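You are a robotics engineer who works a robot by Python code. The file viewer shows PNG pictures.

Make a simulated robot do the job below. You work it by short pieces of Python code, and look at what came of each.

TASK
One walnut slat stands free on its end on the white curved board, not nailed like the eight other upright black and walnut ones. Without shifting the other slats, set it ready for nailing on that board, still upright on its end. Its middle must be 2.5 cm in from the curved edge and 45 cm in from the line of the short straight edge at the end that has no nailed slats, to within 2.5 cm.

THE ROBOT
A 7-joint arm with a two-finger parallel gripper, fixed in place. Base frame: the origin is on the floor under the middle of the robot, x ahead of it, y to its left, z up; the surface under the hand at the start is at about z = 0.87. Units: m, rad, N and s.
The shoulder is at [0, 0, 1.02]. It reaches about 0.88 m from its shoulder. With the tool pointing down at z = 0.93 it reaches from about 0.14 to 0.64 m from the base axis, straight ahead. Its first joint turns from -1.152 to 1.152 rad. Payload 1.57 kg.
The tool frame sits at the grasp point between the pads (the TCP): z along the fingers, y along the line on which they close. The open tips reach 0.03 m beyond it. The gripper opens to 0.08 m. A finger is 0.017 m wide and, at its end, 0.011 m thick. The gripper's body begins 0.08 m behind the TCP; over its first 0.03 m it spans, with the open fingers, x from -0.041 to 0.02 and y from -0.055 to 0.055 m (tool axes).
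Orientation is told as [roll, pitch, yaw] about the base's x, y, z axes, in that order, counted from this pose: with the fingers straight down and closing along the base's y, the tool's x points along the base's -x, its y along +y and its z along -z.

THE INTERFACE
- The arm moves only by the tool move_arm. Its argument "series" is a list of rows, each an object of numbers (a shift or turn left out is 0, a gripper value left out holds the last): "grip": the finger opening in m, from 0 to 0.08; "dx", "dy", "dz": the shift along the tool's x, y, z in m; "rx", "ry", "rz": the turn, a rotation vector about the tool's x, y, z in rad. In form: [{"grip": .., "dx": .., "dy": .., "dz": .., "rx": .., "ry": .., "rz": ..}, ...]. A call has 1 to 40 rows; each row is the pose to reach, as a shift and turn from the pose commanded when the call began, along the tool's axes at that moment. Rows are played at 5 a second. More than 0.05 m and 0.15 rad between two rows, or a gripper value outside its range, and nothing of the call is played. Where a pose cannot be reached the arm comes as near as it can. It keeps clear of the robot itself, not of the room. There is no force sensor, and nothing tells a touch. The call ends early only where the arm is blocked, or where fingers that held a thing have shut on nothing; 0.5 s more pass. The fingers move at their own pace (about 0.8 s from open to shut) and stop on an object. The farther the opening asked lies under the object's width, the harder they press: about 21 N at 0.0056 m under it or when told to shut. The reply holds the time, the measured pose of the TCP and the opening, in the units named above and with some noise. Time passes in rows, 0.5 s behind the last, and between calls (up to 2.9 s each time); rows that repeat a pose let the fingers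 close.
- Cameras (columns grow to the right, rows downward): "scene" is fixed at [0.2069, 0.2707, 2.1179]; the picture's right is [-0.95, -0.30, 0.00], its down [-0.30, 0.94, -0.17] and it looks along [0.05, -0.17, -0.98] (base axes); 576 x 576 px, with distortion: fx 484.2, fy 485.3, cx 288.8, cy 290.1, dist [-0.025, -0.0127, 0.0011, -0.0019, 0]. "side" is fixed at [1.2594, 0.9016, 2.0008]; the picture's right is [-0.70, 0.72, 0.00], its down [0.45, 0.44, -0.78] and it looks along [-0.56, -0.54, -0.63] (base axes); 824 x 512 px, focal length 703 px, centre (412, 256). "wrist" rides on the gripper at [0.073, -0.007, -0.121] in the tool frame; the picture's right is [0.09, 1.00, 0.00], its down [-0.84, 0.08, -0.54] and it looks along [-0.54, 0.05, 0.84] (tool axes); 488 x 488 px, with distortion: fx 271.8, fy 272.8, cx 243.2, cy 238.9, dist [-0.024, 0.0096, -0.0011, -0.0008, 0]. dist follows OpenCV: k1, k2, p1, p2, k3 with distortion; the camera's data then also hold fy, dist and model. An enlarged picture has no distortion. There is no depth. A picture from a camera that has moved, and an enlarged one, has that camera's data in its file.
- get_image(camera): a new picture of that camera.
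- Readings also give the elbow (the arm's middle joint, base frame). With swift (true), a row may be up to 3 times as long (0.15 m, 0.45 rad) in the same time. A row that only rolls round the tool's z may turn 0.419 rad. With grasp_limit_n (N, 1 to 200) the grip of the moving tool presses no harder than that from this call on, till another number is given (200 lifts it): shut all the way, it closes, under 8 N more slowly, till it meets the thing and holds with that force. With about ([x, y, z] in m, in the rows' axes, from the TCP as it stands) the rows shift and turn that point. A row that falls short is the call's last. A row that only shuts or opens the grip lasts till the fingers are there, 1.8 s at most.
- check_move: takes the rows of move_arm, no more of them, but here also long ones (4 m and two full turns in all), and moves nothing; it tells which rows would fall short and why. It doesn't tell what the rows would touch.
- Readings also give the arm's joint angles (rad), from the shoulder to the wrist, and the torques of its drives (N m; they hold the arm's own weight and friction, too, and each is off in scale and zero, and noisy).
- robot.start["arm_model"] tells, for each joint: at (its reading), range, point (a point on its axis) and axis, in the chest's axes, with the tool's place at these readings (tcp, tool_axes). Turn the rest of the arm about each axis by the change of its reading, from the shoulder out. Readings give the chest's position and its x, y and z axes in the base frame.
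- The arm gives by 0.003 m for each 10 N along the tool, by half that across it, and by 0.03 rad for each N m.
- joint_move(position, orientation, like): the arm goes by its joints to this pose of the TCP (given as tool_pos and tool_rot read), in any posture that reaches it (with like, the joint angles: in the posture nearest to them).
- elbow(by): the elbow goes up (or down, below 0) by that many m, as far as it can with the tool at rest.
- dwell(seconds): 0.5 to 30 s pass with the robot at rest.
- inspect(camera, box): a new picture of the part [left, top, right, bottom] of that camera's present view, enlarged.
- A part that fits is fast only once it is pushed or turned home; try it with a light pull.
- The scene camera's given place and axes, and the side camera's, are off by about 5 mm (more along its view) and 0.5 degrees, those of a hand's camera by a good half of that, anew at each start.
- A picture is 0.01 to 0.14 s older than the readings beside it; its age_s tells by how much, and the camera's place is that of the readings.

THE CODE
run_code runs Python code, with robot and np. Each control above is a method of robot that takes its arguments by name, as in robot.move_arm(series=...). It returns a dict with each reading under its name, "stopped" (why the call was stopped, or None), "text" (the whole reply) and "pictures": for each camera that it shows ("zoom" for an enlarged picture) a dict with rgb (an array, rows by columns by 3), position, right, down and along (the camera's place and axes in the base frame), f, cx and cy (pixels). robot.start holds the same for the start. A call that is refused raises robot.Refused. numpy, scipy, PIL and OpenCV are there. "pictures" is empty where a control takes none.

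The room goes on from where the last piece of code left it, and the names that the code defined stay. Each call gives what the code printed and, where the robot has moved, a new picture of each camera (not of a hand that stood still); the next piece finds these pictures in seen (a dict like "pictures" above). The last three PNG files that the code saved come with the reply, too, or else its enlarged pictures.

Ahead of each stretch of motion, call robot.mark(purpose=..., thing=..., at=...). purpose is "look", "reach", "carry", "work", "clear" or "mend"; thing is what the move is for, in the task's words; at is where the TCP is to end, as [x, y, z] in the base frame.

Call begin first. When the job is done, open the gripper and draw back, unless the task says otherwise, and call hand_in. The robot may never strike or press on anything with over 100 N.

Request:
begin()

```text
The code runs in /workdir/runs/start0.
time: 0.0
tool_pos: [0.3914, 0.1765, 1.1415]
tool_rot: [-0.001, 0.0, 0.001]
opening: 0.0797
joint angles: [-0.422, 0.232, 0.143, 1.285, 0.0, 1.48, 0.422]
joint torques: [-0.58, -9.11, -6.59, -5.22, 0.03, -0.06, -0.09]
elbow: [0.1234, 0.0549, 1.3602]
chest position: [-0.0003, 0.0003, 1.0199]
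chest axes: [[1.0, -0.0002, 0.0], [0.0002, 1.0, 0.0], [0.0, 0.0, 1.0]]
at 0 s; pictures: scene, wrist, side
```

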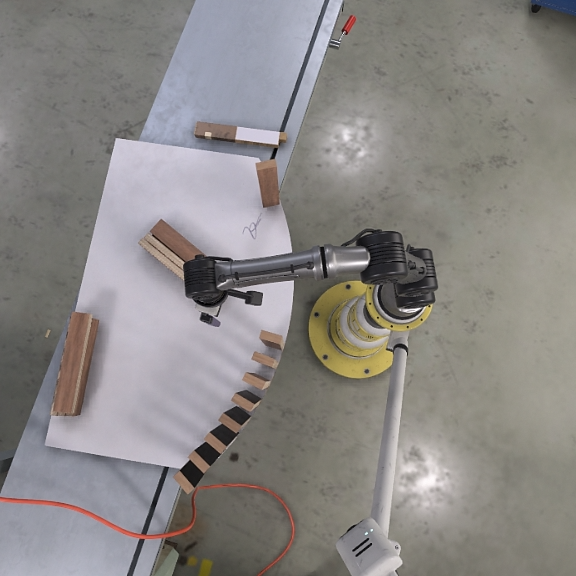

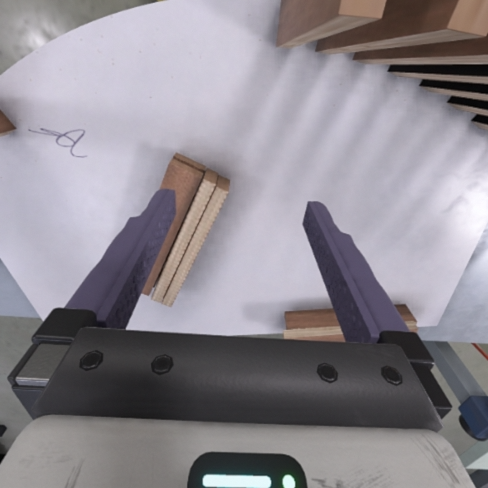

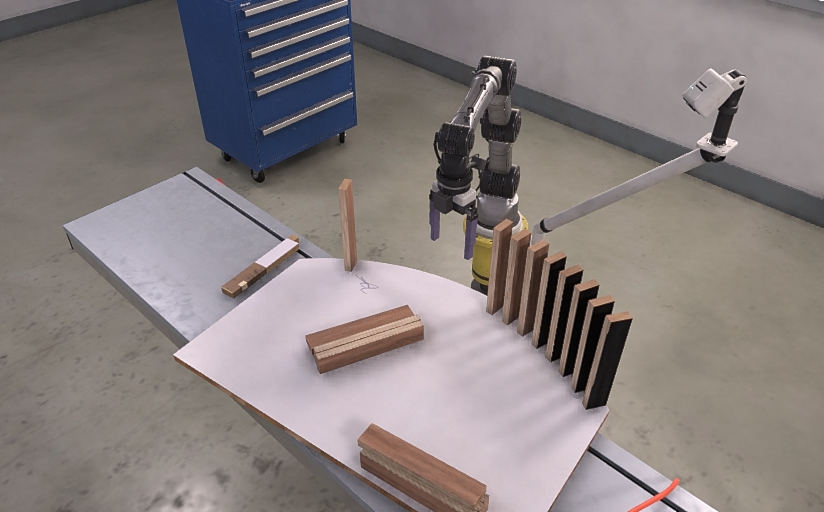

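```python
import numpy as np, cv2
from PIL import Image
S=robot.start
print(S.keys())
print(S['arm_model'])
for k,p in S['pictures'].items():
    print(k,{a:b for a,b in p.items() if a!='rgb'})
z1=robot.inspect(camera='scene',box=[210,120,310,220])
z2=robot.inspect(camera='side',box=[285,165,405,285])
z3=robot.inspect(camera='scene',box=[150,310,340,500])
for z in (z1,z2,z3):
    p=z['pictures']['zoom']; print(p['rgb'].shape,{a:b for a,b in p.items() if a!='rgb'})
```

```text
dict_keys(['stopped', 'text', 'time', 'tool_pos', 'tool_rot', 'opening', 'joint angles', 'joint torques', 'elbow', 'chest position', 'chest axes', 'pictures', 'arm_model'])
{'at': [-0.42289, 0.23248, 0.14399, 1.28456, 0.0, 1.48056, 0.42307], 'range': [[-1.11701, 1.11701], [-1.46608, 2.05949], [-0.45379, 1.65806], [0.03491, 2.56563], [-2.86234, 2.86234], [-2.00713, 2.00713], [-3.00197, 3.00197]], 'point': [[0.0, 0.0, -0.118], [0.0, 0.0, 0.0], [0.0388, 0.0175, 0.1798], [0.1251, 0.0563, 0.3412], [0.2118, 0.0953, 0.3613], [0.3912, 0.1761, 0.3436], [0.3912, 0.1761, 0.2776]], 'axis': [[0.0, 0.0, -1.0], [-0.4105, 0.9119, 0.0], [-0.4105, 0.9119, 0.0], [-0.4105, 0.9119, 0.0], [0.9082, 0.4088, -0.09], [-0.4105, 0.9119, -0.0001], [0.0001, -0.0001, -1.0]], 'slides': [False, False, False, False, False, False, False], 'tcp': [0.3912, 0.1761, 0.1226], 'tool_axes': [[-1.0, 0.0002, -0.0001], [0.0002, 1.0, -0.0001], [0.0001, -0.0001, -1.0]]}
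scene {'position': array([0.2069, 0.2707, 2.1179]), 'right': array([-0.9527, -0.3039,  0.    ]), 'down': array([-0.2993,  0.9382, -0.1736]), 'along': array([ 0.0528, -0.1654, -0.9848]), 'f': 484.2, 'cx': 288.8, 'cy': 290.1, 'fy': 485.3, 'dist': array([-0.025 , -0.0127,  0.0011, -0.0019,  0.    ]), 'model': 'radial', 'age_s': 0.019}
wrist {'position': array([0.318 , 0.1696, 1.2639]), 'right': array([-9.130e-02,  9.958e-01, -7.000e-04]), 'down': array([0.8366, 0.0771, 0.5424]), 'along': array([ 0.5402,  0.049 , -0.8401]), 'f': 271.8, 'cx': 243.2, 'cy': 238.9, 'fy': 272.8, 'dist': array([-0.024 ,  0.0096, -0.0011, -0.0008,  0.    ]), 'model': 'radial', 'age_s': 0.022}
side {'position': array([1.2594, 0.9016, 2.0008]), 'right': array([-0.6974,  0.7166,  0.    ]), 'down': array([ 0.4501,  0.4381, -0.7781]), 'along': array([-0.5576, -0.5427, -0.6281]), 'f': 703.4, 'cx': 412.0, 'cy': 256.0, 'age_s': 0.03}
(576, 576, 3) {'position': array([0.2069, 0.2707, 2.1179]), 'right': array([-0.9527, -0.3039,  0.    ]), 'down': array([-0.2993,  0.9382, -0.1736]), 'along': array([ 0.0528, -0.1654, -0.9848]), 'f': 2776.4, 'cx': 453.0, 'cy': 977.4, 'age_s': 0.019}
(512, 824, 3) {'position': array([1.2594, 0.9016, 2.0008]), 'right': array([-0.6974,  0.7166,  0.    ]), 'down': array([ 0.4501,  0.4381, -0.7781]), 'along': array([-0.5576, -0.5427, -0.6281]), 'f': 3001.0, 'cx': 697.9, 'cy': 388.3, 'age_s': 0.03}
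(576, 576, 3) {'position': array([0.2069, 0.2707, 2.1179]), 'right': array([-0.9527, -0.3039,  0.    ]), 'down': array([-0.2993,  0.9382, -0.1736]), 'along': array([ 0.0528, -0.1654, -0.9848]), 'f': 1461.0, 'cx': 420.2, 'cy': -59.6, 'age_s': 0.019}
at 0 s; pictures: 002_zoom.png, 003_zoom.png, 004_zoom.png
```

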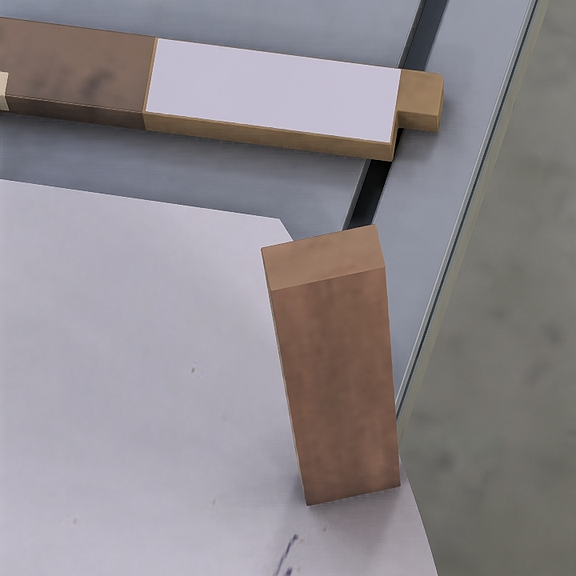

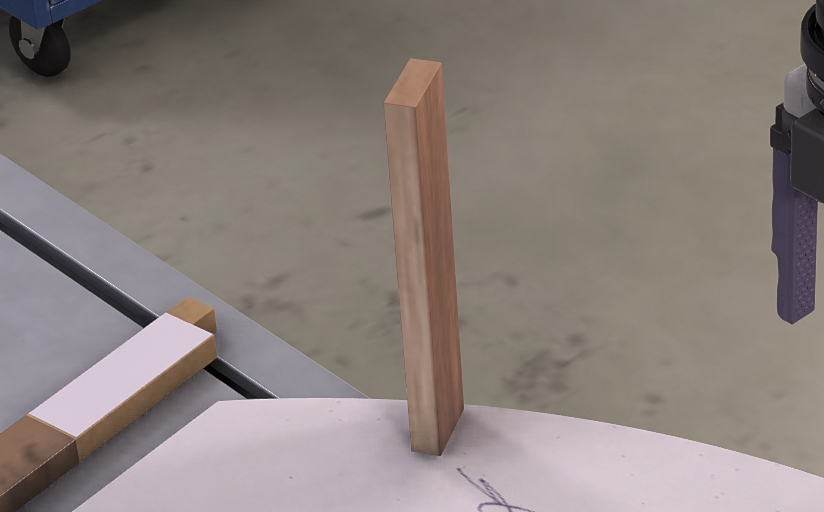

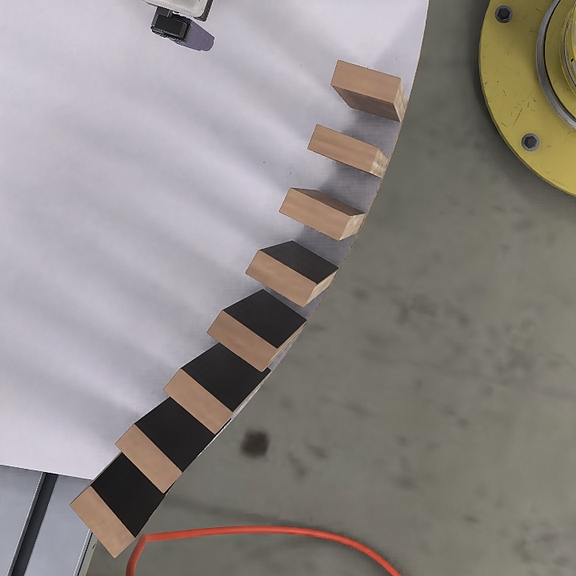

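```python
def ray(p,u,v):
    f=p['f']; fy=p.get('fy',f)
    if 'dist' in p and p['dist'] is not None:
        K=np.array([[f,0,p['cx']],[0,fy,p['cy']],[0,0,1]])
        x,y=cv2.undistortPoints(np.array([[[u,v]]],float),K,np.array(p['dist'],float))[0,0]
    else:
        x,y=(u-p['cx'])/f,(v-p['cy'])/fy
    d=np.array(p['along'])+x*np.array(p['right'])+y*np.array(p['down'])
    return np.array(p['position'],float),d/np.linalg.norm(d)
def onz(p,u,v,z):
    o,d=ray(p,u,v); return o+d*(z-o[2])/d[2]
def proj(p,X):
    d=np.array(X,float)-p['position']; z=d@p['along']; x=d@p['right']/z; y=d@p['down']/z
    if 'dist' in p and p['dist'] is not None:
        k1,k2,p1,p2,k3=p['dist']; r=x*x+y*y; s=1+k1*r+k2*r*r+k3*r**3
        x,y=x*s+2*p1*x*y+p2*(r+2*x*x), y*s+p1*(r+2*y*y)+2*p2*x*y
    return np.array([p['f']*x+p['cx'],p.get('fy',p['f'])*y+p['cy']])
def tri(*obs):
    A=np.zeros((3,3));b=np.zeros(3);rs=[ray(*o) for o in obs]
    for o,d in rs:
        M=np.eye(3)-np.outer(d,d);A+=M;b+=M@o
    X=np.linalg.solve(A,b)
    return X,[np.linalg.norm(np.cross(X-o,d)) for o,d in rs]
np.set_printoptions(precision=4,suppress=True)
Z1,Z2,Z3=[z['pictures']['zoom'] for z in (z1,z2,z3)]
pairs={'top +x -y':((261,248),(385,102)),'top +x+y':((271,291),(415,107)),'top -x+y':((385,267),(442,63)),'top -x-y':((376,224),(411,58)),
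'bot +x+y':((307,505),(440,456)),'bot -x+y':((400,486),(464,406)),'board corner':((279,218),(218,401))}
for k,(a,b) in pairs.items():
    print(k,tri((Z1,*a),(Z2,*b)))
z4=robot.inspect(camera='scene',box=[90,110,190,210])
z5=robot.inspect(camera='side',box=[160,280,320,380])
z6=robot.inspect(camera='side',box=[440,200,660,420])
Z4,Z5,Z6=[z['pictures']['zoom'] for z in (z4,z5,z6)]
```

```text
top +x -y (array([ 0.418, -0.147,  1.118]), [np.float64(0.0016763852810839659), np.float64(0.0016763852810840114)])
top +x+y (array([ 0.4092, -0.1323,  1.1173]), [np.float64(0.0021698288381844883), np.float64(0.002169828838184495)])
top -x+y (array([ 0.3704, -0.1545,  1.1172]), [np.float64(0.001802411945031101), np.float64(0.0018024119450308735)])
top -x-y (array([ 0.3791, -0.1701,  1.1174]), [np.float64(0.0017492552290720208), np.float64(0.0017492552290721873)])
bot +x+y (array([ 0.4083, -0.1334,  0.8742]), [np.float64(0.0019400467644995598), np.float64(0.0019400467644995897)])
bot -x+y (array([ 0.3694, -0.1549,  0.8766]), [np.float64(0.002169051760144545), np.float64(0.002169051760144808)])
board corner (array([ 0.4661, -0.2661,  0.8737]), [np.float64(0.001988379861215084), np.float64(0.001988379861214967)])
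at 0 s; pictures: 005_zoom.png, 006_zoom.png, 007_zoom.png
```

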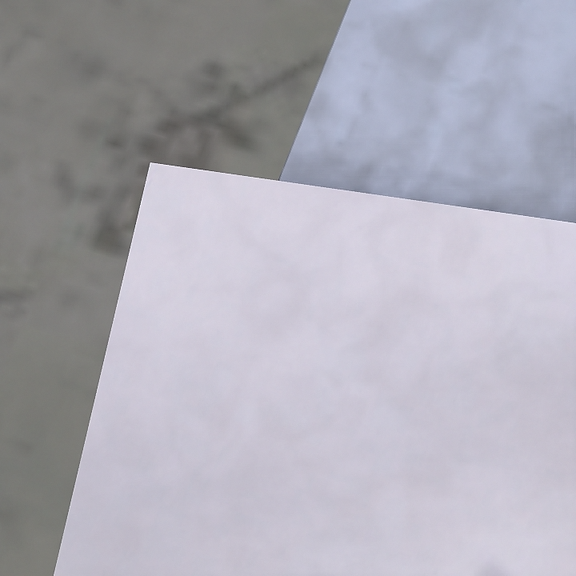

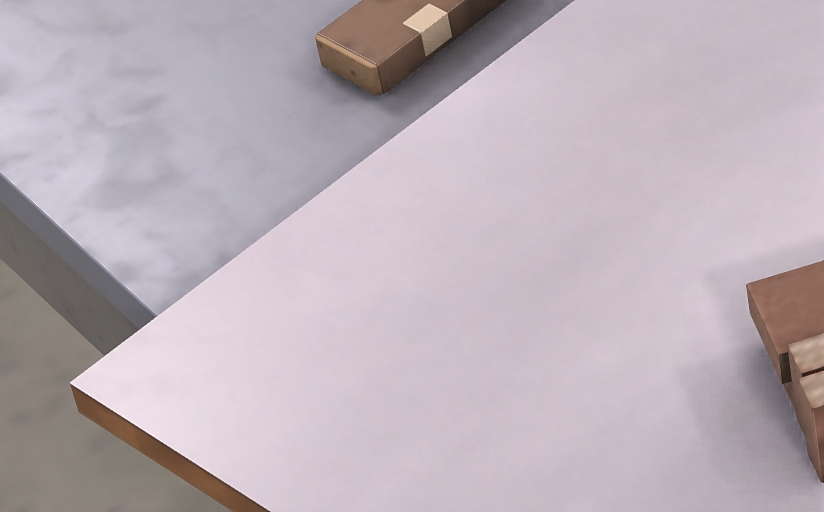

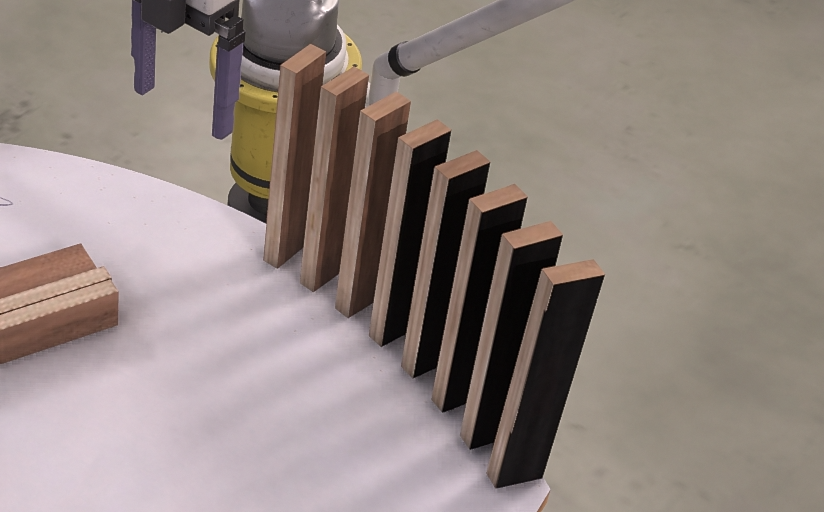

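```python
C2,e=tri((Z4,150,162),(Z5,70,383)); print(C2,e)
C1,_=tri((Z1,279,218),(Z2,218,401))
for k,(a,b) in {'n1 +x-y':((337,60),(280,66)),'n1 +x+y':((331,84),(296,73)),'n1 -x+y':((393,103),(325,52)),'n1 -x-y':((400,78),(310,44)),
'n2 +x-y':((316,124),(322,89)),'n2 +x+y':((308,149),(337,96)),'n2 -x+y':((369,172),(368,75)),'n2 -x-y':((379,148),(353,67)),
'n8 +x+y':((70,504),(555,283)),'n8 -x+y':((115,558),(604,275))}.items():
    print(k,tri((Z3,*a),(Z6,*b)))
z7=robot.inspect(camera='scene',box=[230,265,330,365])
z8=robot.inspect(camera='side',box=[380,240,520,330])
Z7,Z8=[z['pictures']['zoom'] for z in (z7,z8)]
def ortho(p,z,x0,x1,y0,y1,res=0.001):
    xs=np.arange(x0,x1,res); ys=np.arange(y0,y1,res)
    X,Y=np.meshgrid(xs,ys)
    d=np.stack([X,Y,np.full_like(X,z)],-1)-p['position']
    zz=d@p['along']; x=d@p['right']/zz; y=d@p['down']/zz
    if 'dist' in p:
        k1,k2,p1,p2,k3=p['dist']; r=x*x+y*y; s=1+k1*r+k2*r*r
        x,y=x*s+2*p1*x*y+p2*(r+2*x*x), y*s+p1*(r+2*y*y)+2*p2*x*y
    return cv2.remap(np.asarray(p['rgb'],np.uint8),(p['f']*x+p['cx']).astype('f4'),(p.get('fy',p['f'])*y+p['cy']).astype('f4'),cv2.INTER_CUBIC)
P=S['pictures']
ims=[ortho(P[k],0.874,0.15,0.6,-0.32,0.45) for k in ('scene','side','wrist')]
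Image.fromarray(np.hstack(ims)).save('ortho.png')
Image.fromarray(Z7['rgb']).save('z7.png');Image.fromarray(Z8['rgb']).save('z8.png')
```

```text
[ 0.8643 -0.2039  0.8721] [np.float64(0.002773062761605102), np.float64(0.0027730627616048414)]
n1 +x-y (array([0.2902, 0.1982, 1.1183]), [np.float64(0.0013201874622555398), np.float64(0.0013201874622555563)])
n1 +x+y (array([0.2888, 0.2153, 1.1187]), [np.float64(0.001121102406444407), np.float64(0.001121102406444417)])
n1 -x+y (array([0.2448, 0.2143, 1.1183]), [np.float64(0.0015446592007623986), np.float64(0.001544659200762372)])
n1 -x-y (array([0.2453, 0.1969, 1.1189]), [np.float64(0.0012589146794185848), np.float64(0.0012589146794185543)])
n2 +x-y (array([0.2898, 0.2447, 1.117 ]), [np.float64(0.000404873748194286), np.float64(0.0004048737481942864)])
n2 +x+y (array([0.2898, 0.2619, 1.1184]), [np.float64(0.0009375492851168193), np.float64(0.0009375492851168466)])
n2 -x+y (array([0.2459, 0.2635, 1.1186]), [np.float64(0.0014469847690467726), np.float64(0.0014469847690467307)])
n2 -x-y (array([0.2445, 0.246 , 1.1177]), [np.float64(0.0015838256533931695), np.float64(0.0015838256533931042)])
n8 +x+y (array([0.3638, 0.5263, 1.1209]), [np.float64(0.00034750942641513787), np.float64(0.0003475094264151701)])
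n8 -x+y (array([0.3257, 0.5484, 1.1179]), [np.float64(0.0008719043822697002), np.float64(0.0008719043822696379)])
at 0 s; pictures: ortho.png, z7.png, z8.png
```

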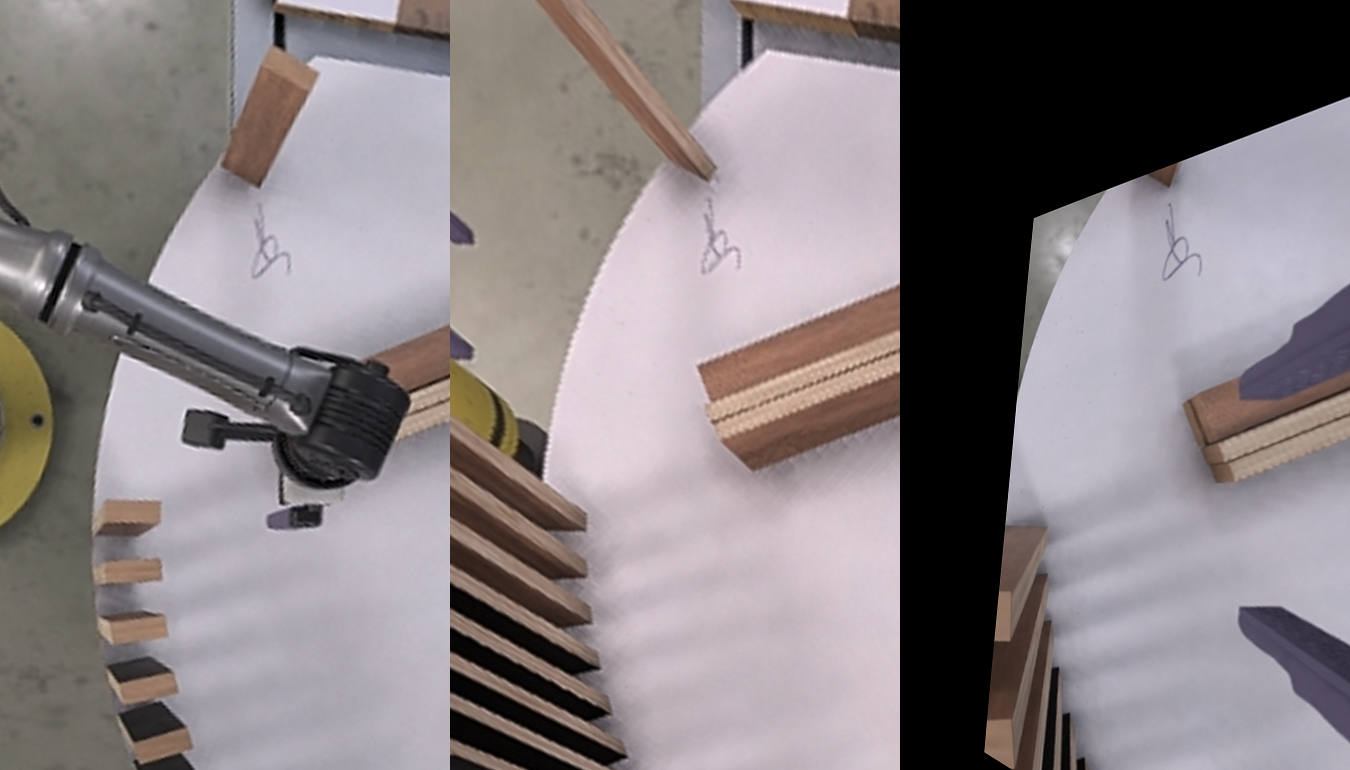

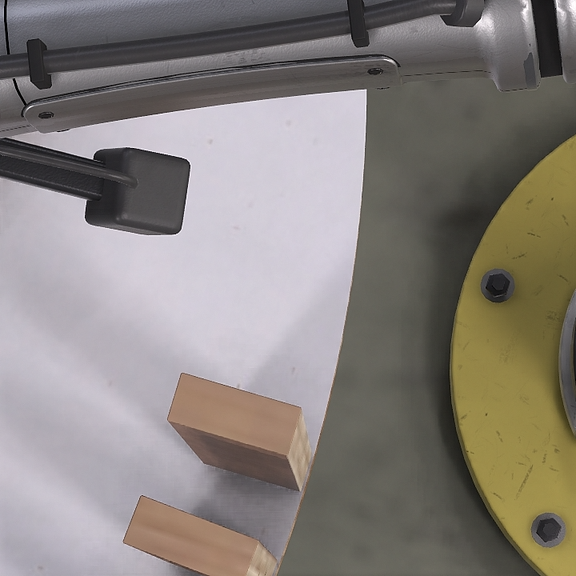

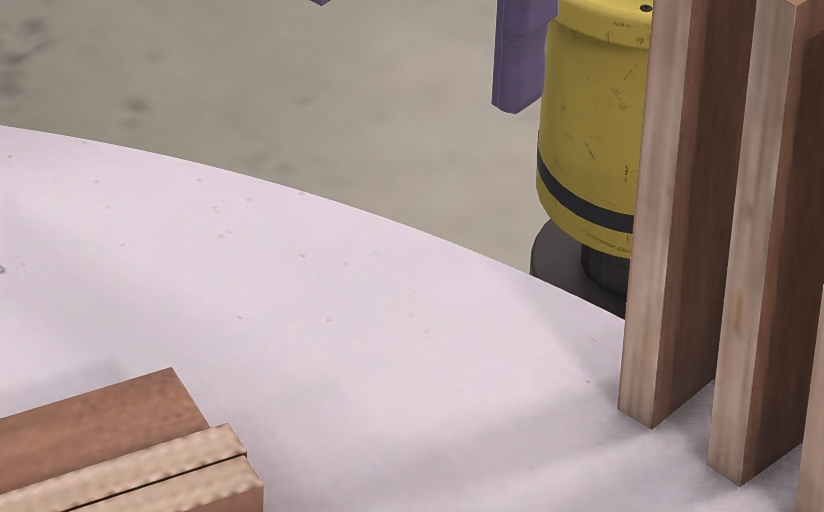

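```python
W1=robot.inspect(camera='wrist',box=[244,0,488,244])['pictures']['zoom']
W2=robot.inspect(camera='wrist',box=[0,0,244,244])['pictures']['zoom']
G1=robot.inspect(camera='side',box=[400,175,510,270])['pictures']['zoom']
for p in (W1,W2): print(p['rgb'].shape,{a:b for a,b in p.items() if a!='rgb'})
```

```text
(488, 488, 3) {'position': array([0.318 , 0.1696, 1.2639]), 'right': array([-0.0913,  0.9958, -0.0007]), 'down': array([0.8366, 0.0771, 0.5424]), 'along': array([ 0.5402,  0.049 , -0.8401]), 'f': 535.0, 'cx': -1.8, 'cy': 475.6, 'age_s': 0.022}
(488, 488, 3) {'position': array([0.318 , 0.1696, 1.2639]), 'right': array([-0.0913,  0.9958, -0.0007]), 'down': array([0.8366, 0.0771, 0.5424]), 'along': array([ 0.5402,  0.049 , -0.8401]), 'f': 537.2, 'cx': 485.9, 'cy': 476.3, 'age_s': 0.022}
at 0 s; pictures: 010_zoom.png, 011_zoom.png, 012_zoom.png
```

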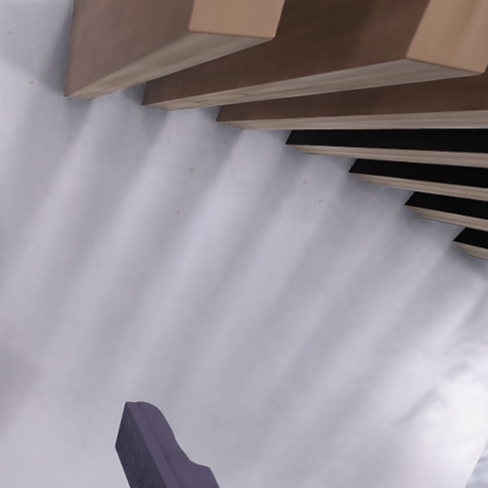

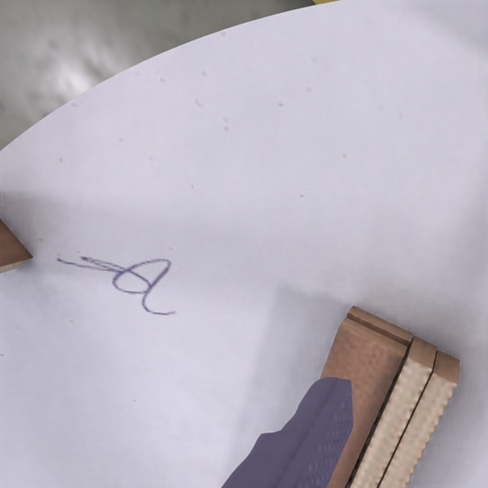

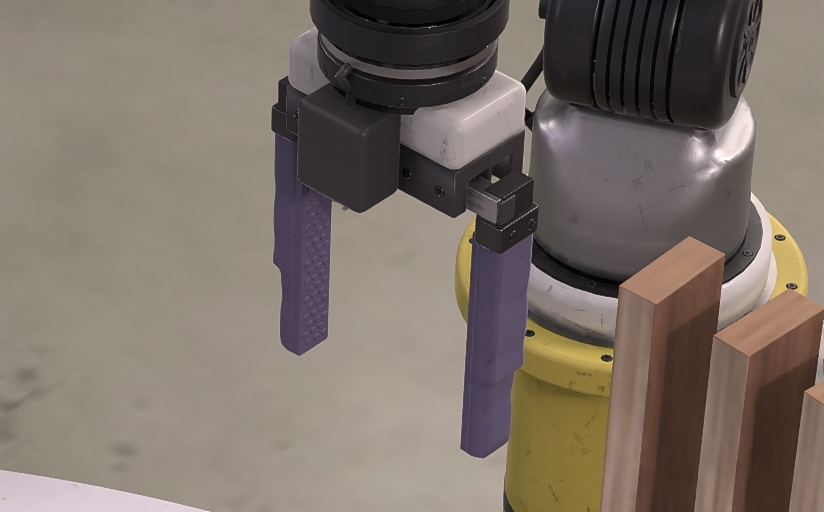

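```python
from scipy.spatial.transform import Rotation as Rot, Slerp
print('wrist n1 top',onz(W1,189,30,1.118),onz(W1,275,37,1.118),'bot',onz(W1,64,95,0.874),'free bot',onz(W2,33,257,0.874))
print('3cam n1',tri((Z3,337,60),(Z6,280,66),(W1,189,30)),tri((Z6,280,66),(W1,189,30)))
print('free bot',tri((Z2,440,456),(W2,33,257)))
t=(C2-C1)[:2];t/=np.linalg.norm(t);nrm=np.array([-t[1],t[0]])
for p,uv in ((Z7,[(366,92),(364,180),(353,280),(340,350),(322,430)]),(Z8,[(300,191),(420,229),(530,274),(622,319)])):
    for u,v in uv:
        X=onz(p,u,v,0.874);print(X,round((X-C1)[:2]@nrm,4))
R0=np.diag([-1.,1,-1])
def Rm(rpy): return Rot.from_euler('xyz',rpy).as_matrix()@R0
cmd={'p':np.array(S['tool_pos'],float),'R':Rm([0,0,0])}
def rows_for(poses):
    out=[]
    for p,R,g in poses:
        d=cmd['R'].T@(np.array(p)-cmd['p']); r=Rot.from_matrix(cmd['R'].T@R).as_rotvec()
        row=dict(dx=d[0],dy=d[1],dz=d[2],rx=r[0],ry=r[1],rz=r[2])
        if g is not None: row['grip']=g
        out.append({k:float(v) for k,v in row.items()})
    return out
def go(poses,**kw):
    r=robot.move_arm(series=rows_for(poses),**kw)
    print(r['text'])
    if r['stopped'] is None:
        cmd['p']=np.array(poses[-1][0],float);cmd['R']=poses[-1][1]
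    else:
        cmd['p']=np.array(r['tool_pos'],float);cmd['R']=Rm(r['tool_rot'])
    return r
def ss(x): x=np.clip(x,0,1); return x*x*(3-2*x)
top=np.array([[0.418,-0.147],[0.4092,-0.1323],[0.3704,-0.1545],[0.3791,-0.1701]])
c=top.mean(0); yaw=np.radians(30.2); print(c)
pre=np.array([c[0],c[1],1.185])
N=13;p0=cmd['p'].copy()
path=[]
for i in range(1,N+1):
    s=ss(i/N); p=p0+(pre-p0)*s; p[2]=p0[2]+(pre[2]-p0[2])*ss(i/N/0.65)
    path.append((p,Rm([0,0,yaw*s]),None))
print(robot.check_move(series=rows_for(path))['text'])
print(robot.check_move(series=rows_for([(pre,Rm([0,0,yaw]),None),([c[0],c[1],1.10],Rm([0,0,yaw]),None),([c[0],c[1],1.13],Rm([0,0,yaw]),None),([0.271,0.158,1.13],Rm([0,0,0.13]),None),([0.271,0.158,1.10],Rm([0,0,0.13]),None),([0.271,0.158,1.22],Rm([0,0,0.13]),None)]))['text'])
```

```text
wrist n1 top [0.2966 0.208  1.118 ] [0.2961 0.2265 1.118 ] bot [0.297  0.2067 0.874 ] free bot [ 0.4193 -0.1325  0.874 ]
3cam n1 (array([0.2941, 0.2022, 1.1232]), [np.float64(0.005585306832029732), np.float64(0.0023143729762559453), np.float64(0.005452498468138222)]) (array([0.299 , 0.2046, 1.1271]), [np.float64(0.0013628717358060527), np.float64(0.001362871735806089)])
free bot (array([ 0.4168, -0.1252,  0.8845]), [np.float64(0.0006630811599843471), np.float64(0.0006630811599843617)])
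[0.269  0.0347 0.874 ] 0.3276
[0.2576 0.0736 0.874 ] 0.3678
[0.2486 0.1185 0.874 ] 0.4135
[0.2446 0.1503 0.874 ] 0.4456
[0.2413 0.1867 0.874 ] 0.482
[0.2771 0.0088 0.874 ] 0.3007
[0.2595 0.063  0.874 ] 0.357
[0.2488 0.1158 0.874 ] 0.4109
[0.2435 0.1619 0.874 ] 0.4572
[ 0.3942 -0.151 ]
every row is in reach
every row is in reach
at 0 s; pictures: scene, wrist, side
```

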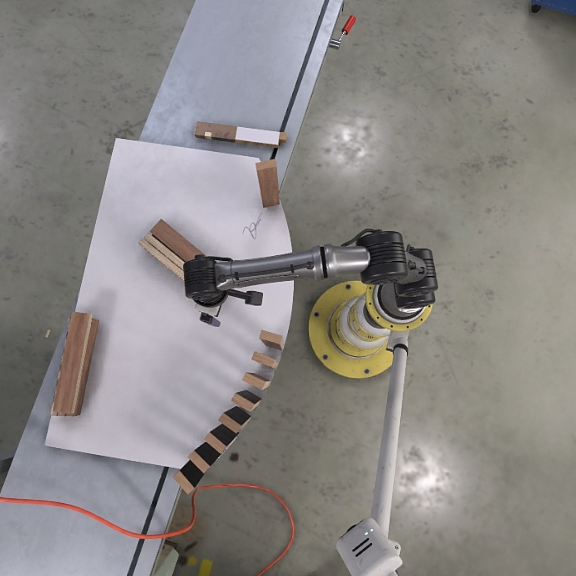

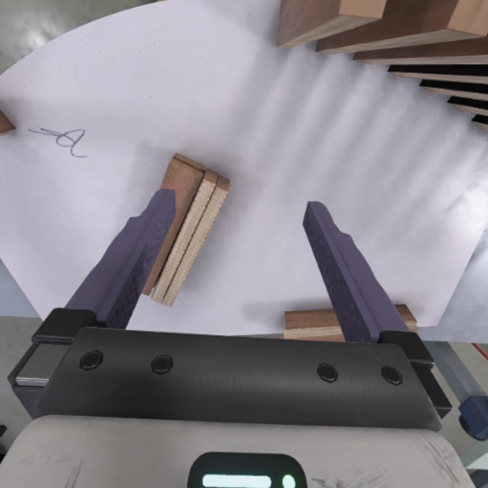

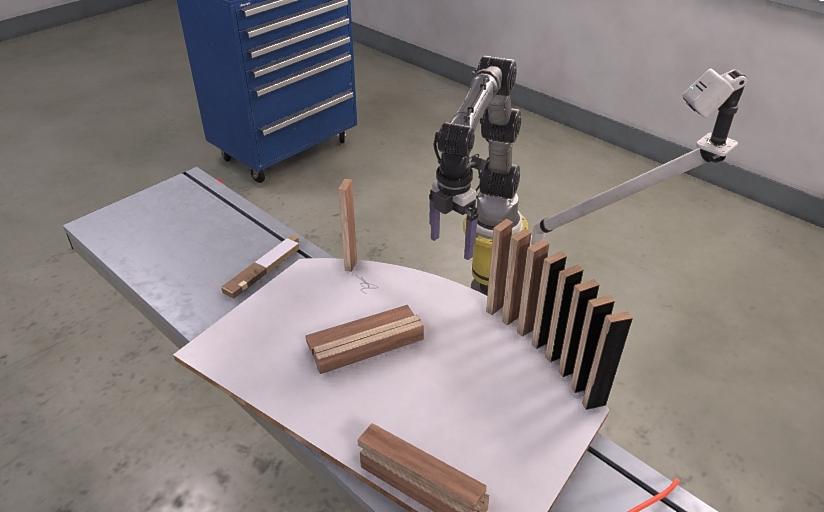

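```python
def overlay(p,pts,name,scale=1):
    im=np.ascontiguousarray(np.asarray(p['rgb'],np.uint8)).copy()
    im=cv2.resize(im,None,fx=scale,fy=scale,interpolation=cv2.INTER_CUBIC)
    for X in pts:
        u=proj(p,X)*scale; cv2.circle(im,(int(round(u[0])),int(round(u[1]))),2,(0,255,0),-1)
    Image.fromarray(im).save(name)
def tips(pos,R,op):
    return [np.array(pos)+R@np.array([sx*0.0085,sy*(op/2+th),0.03]) for sx in(-1,1) for sy in(-1,1) for th in (0,0.011)]
T=tips(S['tool_pos'],Rm(S['tool_rot']),S['opening'])
overlay(G1,T,'a.png')
W3=robot.inspect(camera='wrist',box=[130,100,350,320])['pictures']['zoom']
overlay(W3,T,'b.png',2)
G2=robot.inspect(camera='scene',box=[175,250,275,350])['pictures']['zoom']
overlay(G2,T,'c.png')
```

```text
at 0 s; pictures: a.png, b.png, c.png
```

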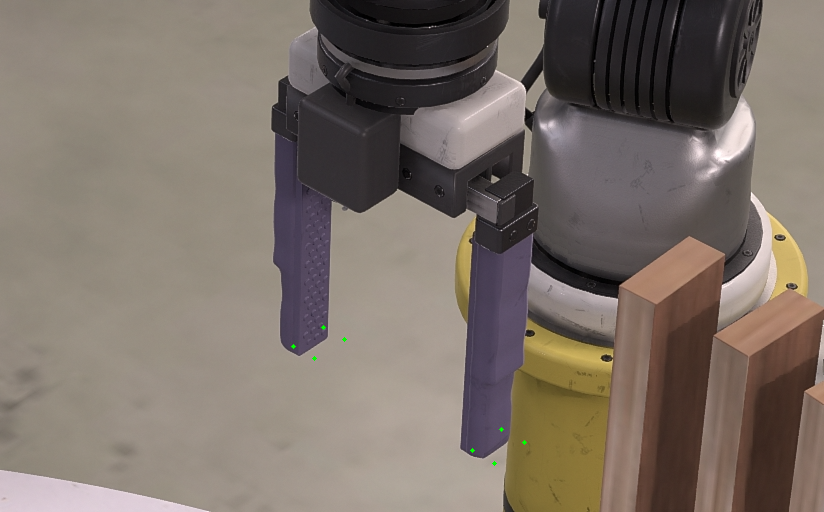

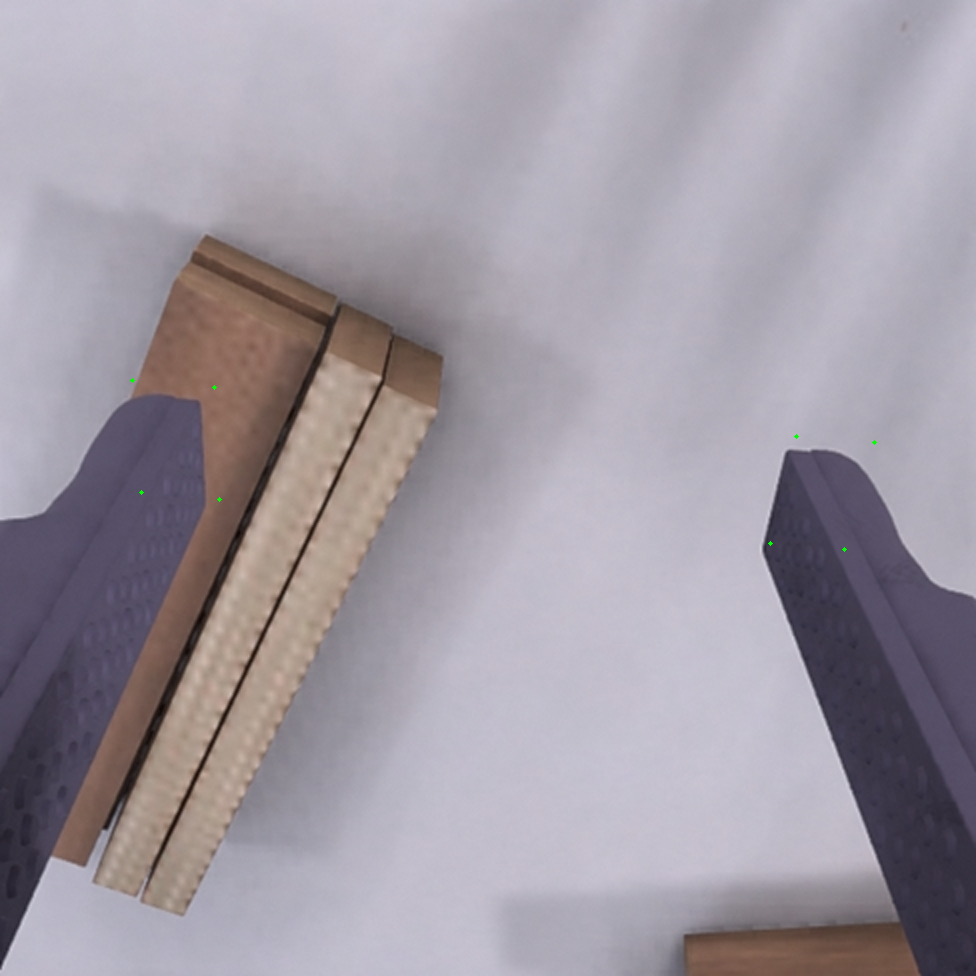

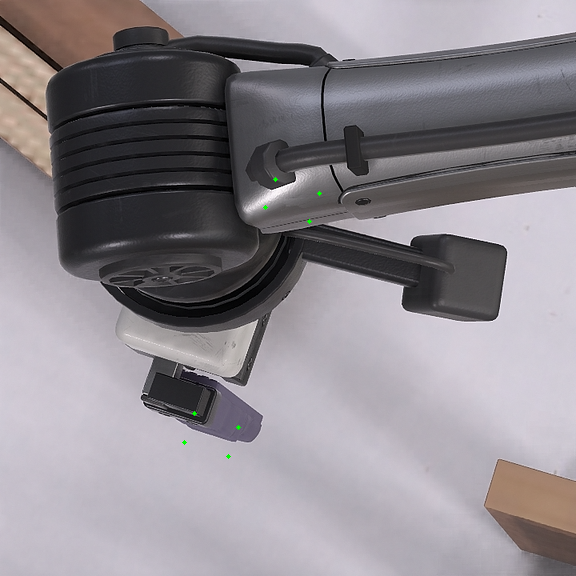

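```python
pre=np.array([0.401,-0.146,1.178])
N=13;p0=cmd['p'].copy();path=[]
for i in range(1,N+1):
    s=ss(i/N); p=p0+(pre-p0)*s; p[2]=p0[2]+(pre[2]-p0[2])*ss(i/N/0.6)
    path.append((p,Rm([0,0,yaw*s]),None))
robot.mark(purpose='reach',thing='free walnut slat',at=[0.401,-0.146,1.105])
r1=go(path)
```

```text
time: 3.1
tool_pos: [0.4, -0.1463, 1.1792]
tool_rot: [-0.001, -0.003, 0.528]
opening: 0.0797
joint angles: [0.351, 0.25, 0.099, 1.19, 0.0, 1.599, -0.88]
joint torques: [-0.82, -9.48, -5.91, -4.81, -0.1, -0.16, -0.04]
elbow: [0.1263, -0.048, 1.3618]
joints allow a turn about the tool's z of: [3.84, -2.094]
chest position: [-0.0003, 0.0003, 1.0199]
chest axes: [[1.0, 0.0, 0.0], [0.0, 1.0, 0.0], [0.0, 0.0, 1.0]]
at 3 s; pictures: scene, wrist, side
```

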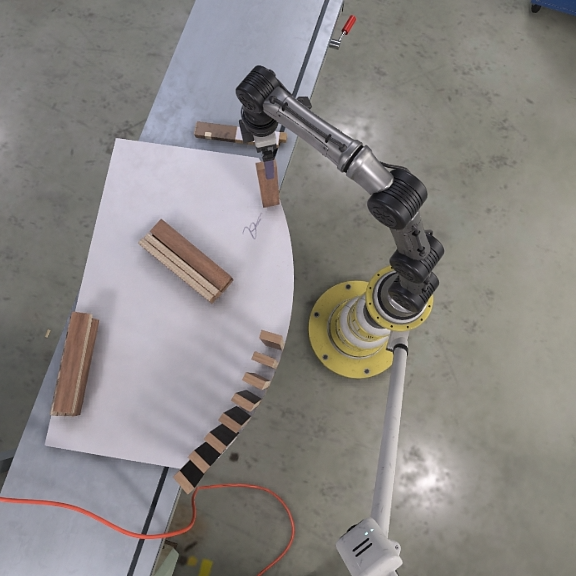

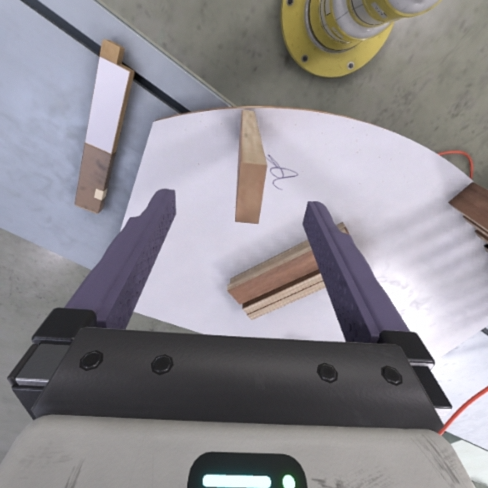

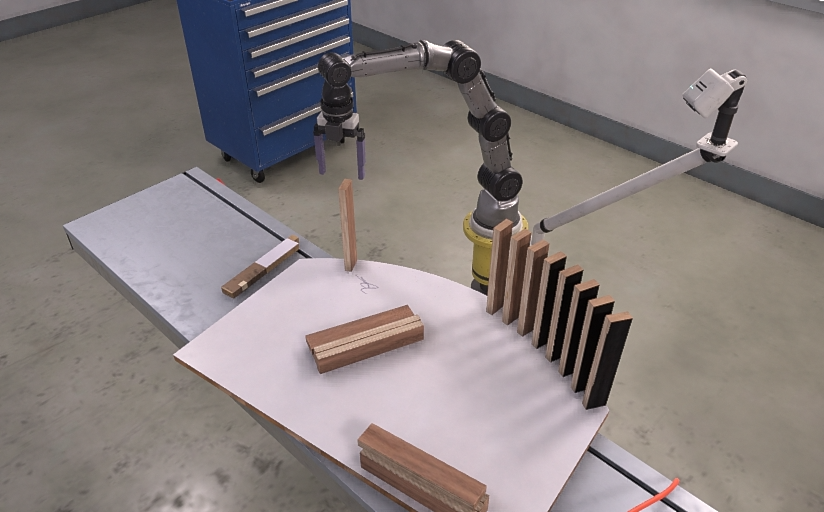

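```python
seen1=seen
W4=robot.inspect(camera='wrist',box=[140,80,330,270])['pictures']['zoom']
G3=robot.inspect(camera='side',box=[290,120,400,210])['pictures']['zoom']
G4=robot.inspect(camera='scene',box=[220,105,316,201])['pictures']['zoom']
T=tips(r1['tool_pos'],Rm(r1['tool_rot']),r1['opening'])
overlay(W4,T,'a.png',2);overlay(G3,T,'b.png');overlay(G4,T,'c.png')
```

```text
at 3 s; pictures: a.png, b.png, c.png
```

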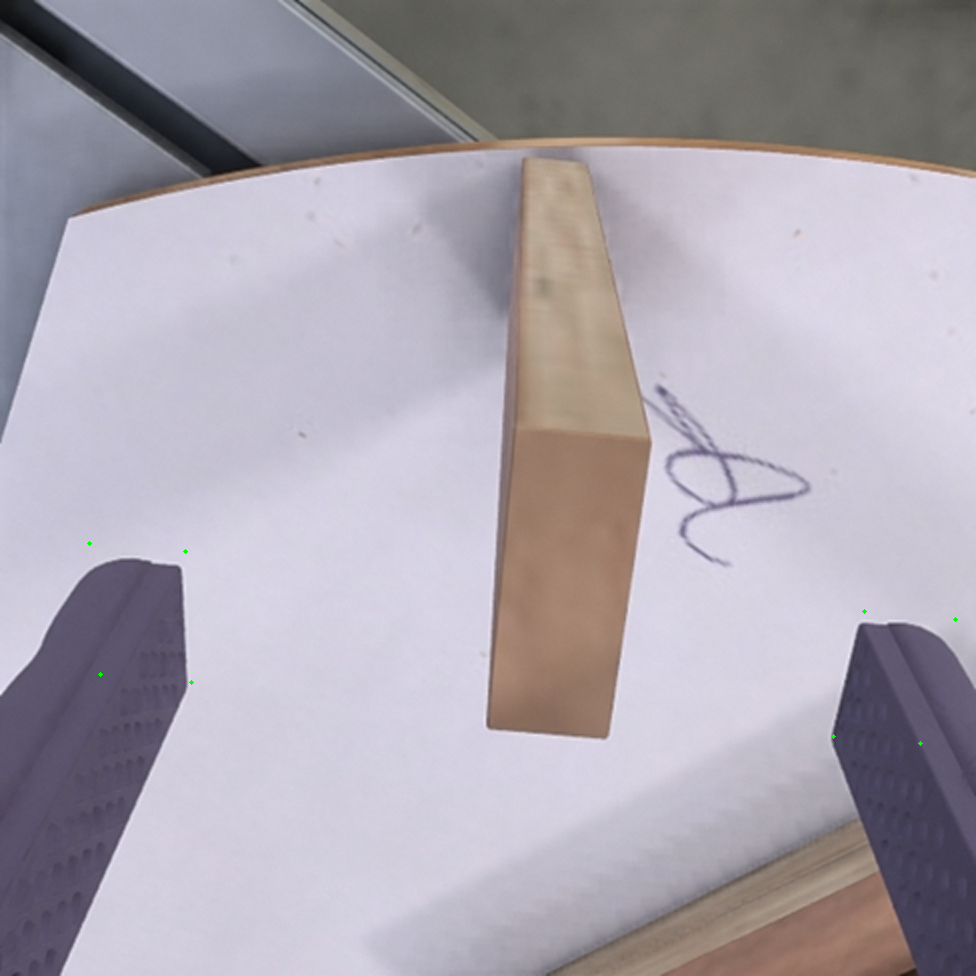

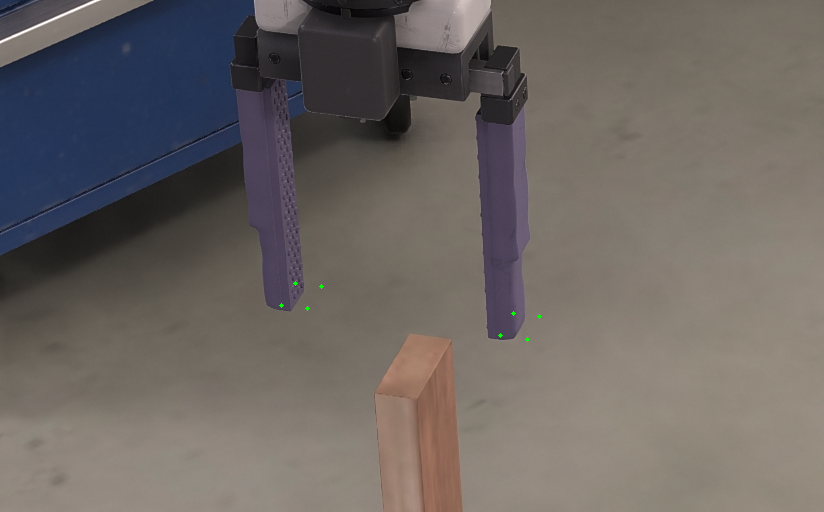

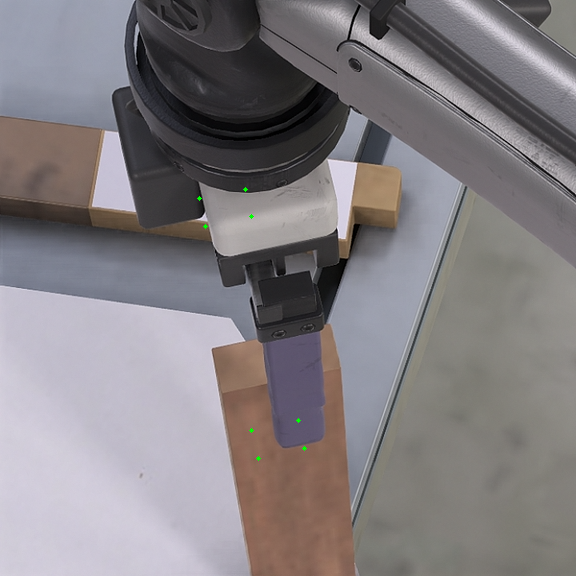

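```python
from scipy.optimize import least_squares
Rs=Rm(S['tool_rot']);R1=Rm(r1['tool_rot'])
camof={}
def reg(p,name,R=None): camof[id(p)]=(name,R)
for p in (Z1,Z3,Z4,Z7,G2,G4): reg(p,'scene')
for p in (Z2,Z5,Z6,Z8,G1,G3): reg(p,'side')
for p in (W1,W2,W3): reg(p,'wrist',Rs)
reg(W4,'wrist',R1)
IDX={'scene':0,'side':6,'wrist':12}
def corr(p,x,name=None,R=None):
    if name is None: name,R=camof[id(p)]
    d=x[IDX[name]:IDX[name]+6]; R=np.eye(3) if R is None else R
    q=dict(p); M=Rot.from_rotvec(R@d[3:]).as_matrix()
    q['position']=p['position']+R@d[:3]
    for k in('right','down','along'): q[k]=M@p[k]
    return q
obs={
't++':[(Z1,271,291),(Z2,415,107),(W4,304.5,369)],
't+-':[(Z1,261,248),(Z2,385,102),(W4,243.5,364)],
't-+':[(Z1,385,267),(Z2,442,63),(W4,325.5,219.5)],
't--':[(Z1,376,224),(Z2,411,58),(W4,258,213.5)],
'b++':[(Z1,307,505),(Z2,440,456),(W2,33,257)],
'b-+':[(Z1,400,486),(Z2,464,406),(W4,293.5,82)],
'C1':[(Z1,279,218),(Z2,218,401),(W4,34.5,108.5)],
'C2':[(Z4,150,162),(Z5,70,383)],
'n1+-':[(Z7,182,373),(Z6,280,66),(W1,189,30)],
'n1++':[(Z7,167,420),(Z6,296,73),(W1,275,37)],
'n1-+':[(Z7,287,456),(Z6,325,52)],
'n1--':[(Z7,301,408),(Z6,310,44)],
'n1b+-':[(Z8,618,408),(W1,64,95)],
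'n1b++':[(Z8,652,429),(W1,90,99),(Z7,204,463)],
'n2+-':[(Z7,141,495),(Z6,322,89),(W1,406,58)],
'n8++':[(Z3,70,504),(Z6,555,283)],
'n8-+':[(Z3,115,558),(Z6,604,275)]}
def tp(r,x,y): return np.array(r['tool_pos'])+Rm(r['tool_rot'])@np.array([x,y,0.03])
h=0.04;w=0.008
known=[(tp(r1,w,-h),W4,90.5,283.5),(tp(r1,-w,-h),W4,93.5,344),(tp(r1,w,h),W4,430.5,312.5),(tp(r1,-w,h),W4,416.5,369),
(tp(r1,-w,-h),G3,291,311),(tp(r1,w,-h),G3,304,292),(tp(r1,-w,h),G3,488,337),
(tp(S,-w,-h),G1,299,356),(tp(S,w,-h),G1,327,338),(tp(S,-w,h),G1,461,449),
(tp(r1,0,h+0.0095),G4,302,444),(tp(S,w,h+0.005),G2,260,427)]
keys=list(obs);X0=np.array([tri(*obs[k])[0] for k in keys])
def res(x):
    out=[]
    for n,(sp,sr) in {'scene':(.005,.009),'side':(.005,.009),'wrist':(.003,.005)}.items():
        d=x[IDX[n]:IDX[n]+6]; out+=list(d[:3]/sp)+list(d[3:]/sr)
    X=x[18:].reshape(-1,3)
    for k,Xk in zip(keys,X):
        for p,u,v in obs[k]: out+=list((proj(corr(p,x),Xk)-(u,v))/1.5)
    for Xk,p,u,v in known: out+=list((proj(corr(p,x),Xk)-(u,v))/2.5)
    return np.array(out)
sol=least_squares(res,np.r_[np.zeros(18),X0.ravel()]);xc=sol.x
print(np.sqrt(np.mean(sol.fun**2)),np.abs(sol.fun).max());print(xc[:18].reshape(3,6))
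PT=dict(zip(keys,xc[18:].reshape(-1,3)))
for k in keys: print(k,PT[k])
ct=np.mean([PT[k] for k in keys[:4]],0); dv=PT['t++']+PT['t+-']-PT['t-+']-PT['t--']
print('centre',ct,'yaw',np.degrees(np.arctan2(dv[1],dv[0])),'in tool',R1.T@(ct-r1['tool_pos']))
t=(PT['C2']-PT['C1'])[:2];t/=np.linalg.norm(t);nrm=np.array([-t[1],t[0]])
zb=np.mean([PT[k][2] for k in('b++','b-+','C1','n1b+-','n1b++')]);print(zb)
E=[]
for p,uv in ((Z7,[(366,92),(364,180),(353,280),(340,350),(322,430)]),(Z8,[(300,191),(420,229),(530,274),(622,319)])):
    for u,v in uv:
        X=onz(corr(p,xc),u,v,zb);E.append(X);print(X,round((X-PT['C1'])[:2]@nrm,4))
```

```text
0.4803975150346251 1.911985054216719
[[ 0.0017  0.0077  0.0034  0.0002 -0.0058 -0.0045]
 [-0.001   0.0011 -0.0005 -0.0024 -0.0016 -0.005 ]
 [ 0.0014 -0.0001 -0.0012 -0.0035  0.0032  0.002 ]]
t++ [ 0.4126 -0.1216  1.1261]
t+- [ 0.4214 -0.1369  1.1264]
t-+ [ 0.3743 -0.1437  1.1259]
t-- [ 0.3829 -0.1589  1.1266]
b++ [ 0.413  -0.1222  0.8861]
b-+ [ 0.3742 -0.1437  0.888 ]
C1 [ 0.4695 -0.2537  0.8863]
C2 [ 0.865  -0.1937  0.8867]
n1+- [0.2957 0.2069 1.1252]
n1++ [0.2954 0.2244 1.1261]
n1-+ [0.2508 0.2237 1.1253]
n1-- [0.2511 0.206  1.1258]
n1b+- [0.2951 0.2068 0.8866]
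n1b++ [0.295  0.2239 0.8859]
n2+- [0.2961 0.2529 1.1253]
n8++ [0.3717 0.5331 1.1285]
n8-+ [0.3338 0.5554 1.1254]
centre [ 0.3978 -0.1403  1.1262] yaw 29.904440573023823 in tool [-0.001   0.0064  0.053 ]
0.8865651334845847
[0.2764 0.044  0.8866] 0.3233
[0.2653 0.0827 0.8866] 0.3633
[0.2565 0.1273 0.8866] 0.4087
[0.2526 0.1589 0.8866] 0.4405
[0.2496 0.1951 0.8866] 0.4767
[0.2845 0.0221 0.8866] 0.3005
[0.2675 0.0759 0.8866] 0.3562
[0.2573 0.1284 0.8866] 0.4096
[0.2524 0.174  0.8866] 0.4554
at 3 s; pictures: none, as the robot has not moved
```

```python
yaw=np.radians(30.0)
gp=np.array([0.3982,-0.1400,1.107]);p0=cmd['p'].copy();N=7;path=[]
for i in range(1,N+1):
    p=p0+(gp-p0)*ss(i/N/0.55); p[2]=p0[2]+(gp[2]-p0[2])*ss(i/N)
    path.append((p,Rm([0,0,yaw]),0.08-(0.08-0.036)*i/N))
path.append((gp,Rm([0,0,yaw]),0.0))
robot.mark(purpose='reach',thing='free walnut slat',at=gp.tolist())
r2=go(path,grasp_limit_n=20)
```

```text
time: 5.3
tool_pos: [0.3968, -0.1432, 1.1083]
tool_rot: [-0.001, 0.0, 0.523]
opening: 0.0177
joint angles: [0.342, 0.183, 0.216, 1.381, 0.0, 1.363, -0.866]
joint torques: [-0.51, -8.37, -6.84, -5.49, -0.04, -0.09, -0.09]
elbow: [0.1259, -0.0435, 1.3598]
joints allow a turn about the tool's z of: [3.84, -2.094]
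chest position: [-0.0003, 0.0003, 1.0199]
chest axes: [[1.0, 0.0, 0.0], [0.0, 1.0, 0.0], [0.0, 0.0, 1.0]]
at 5 s; pictures: scene, wrist, side
```

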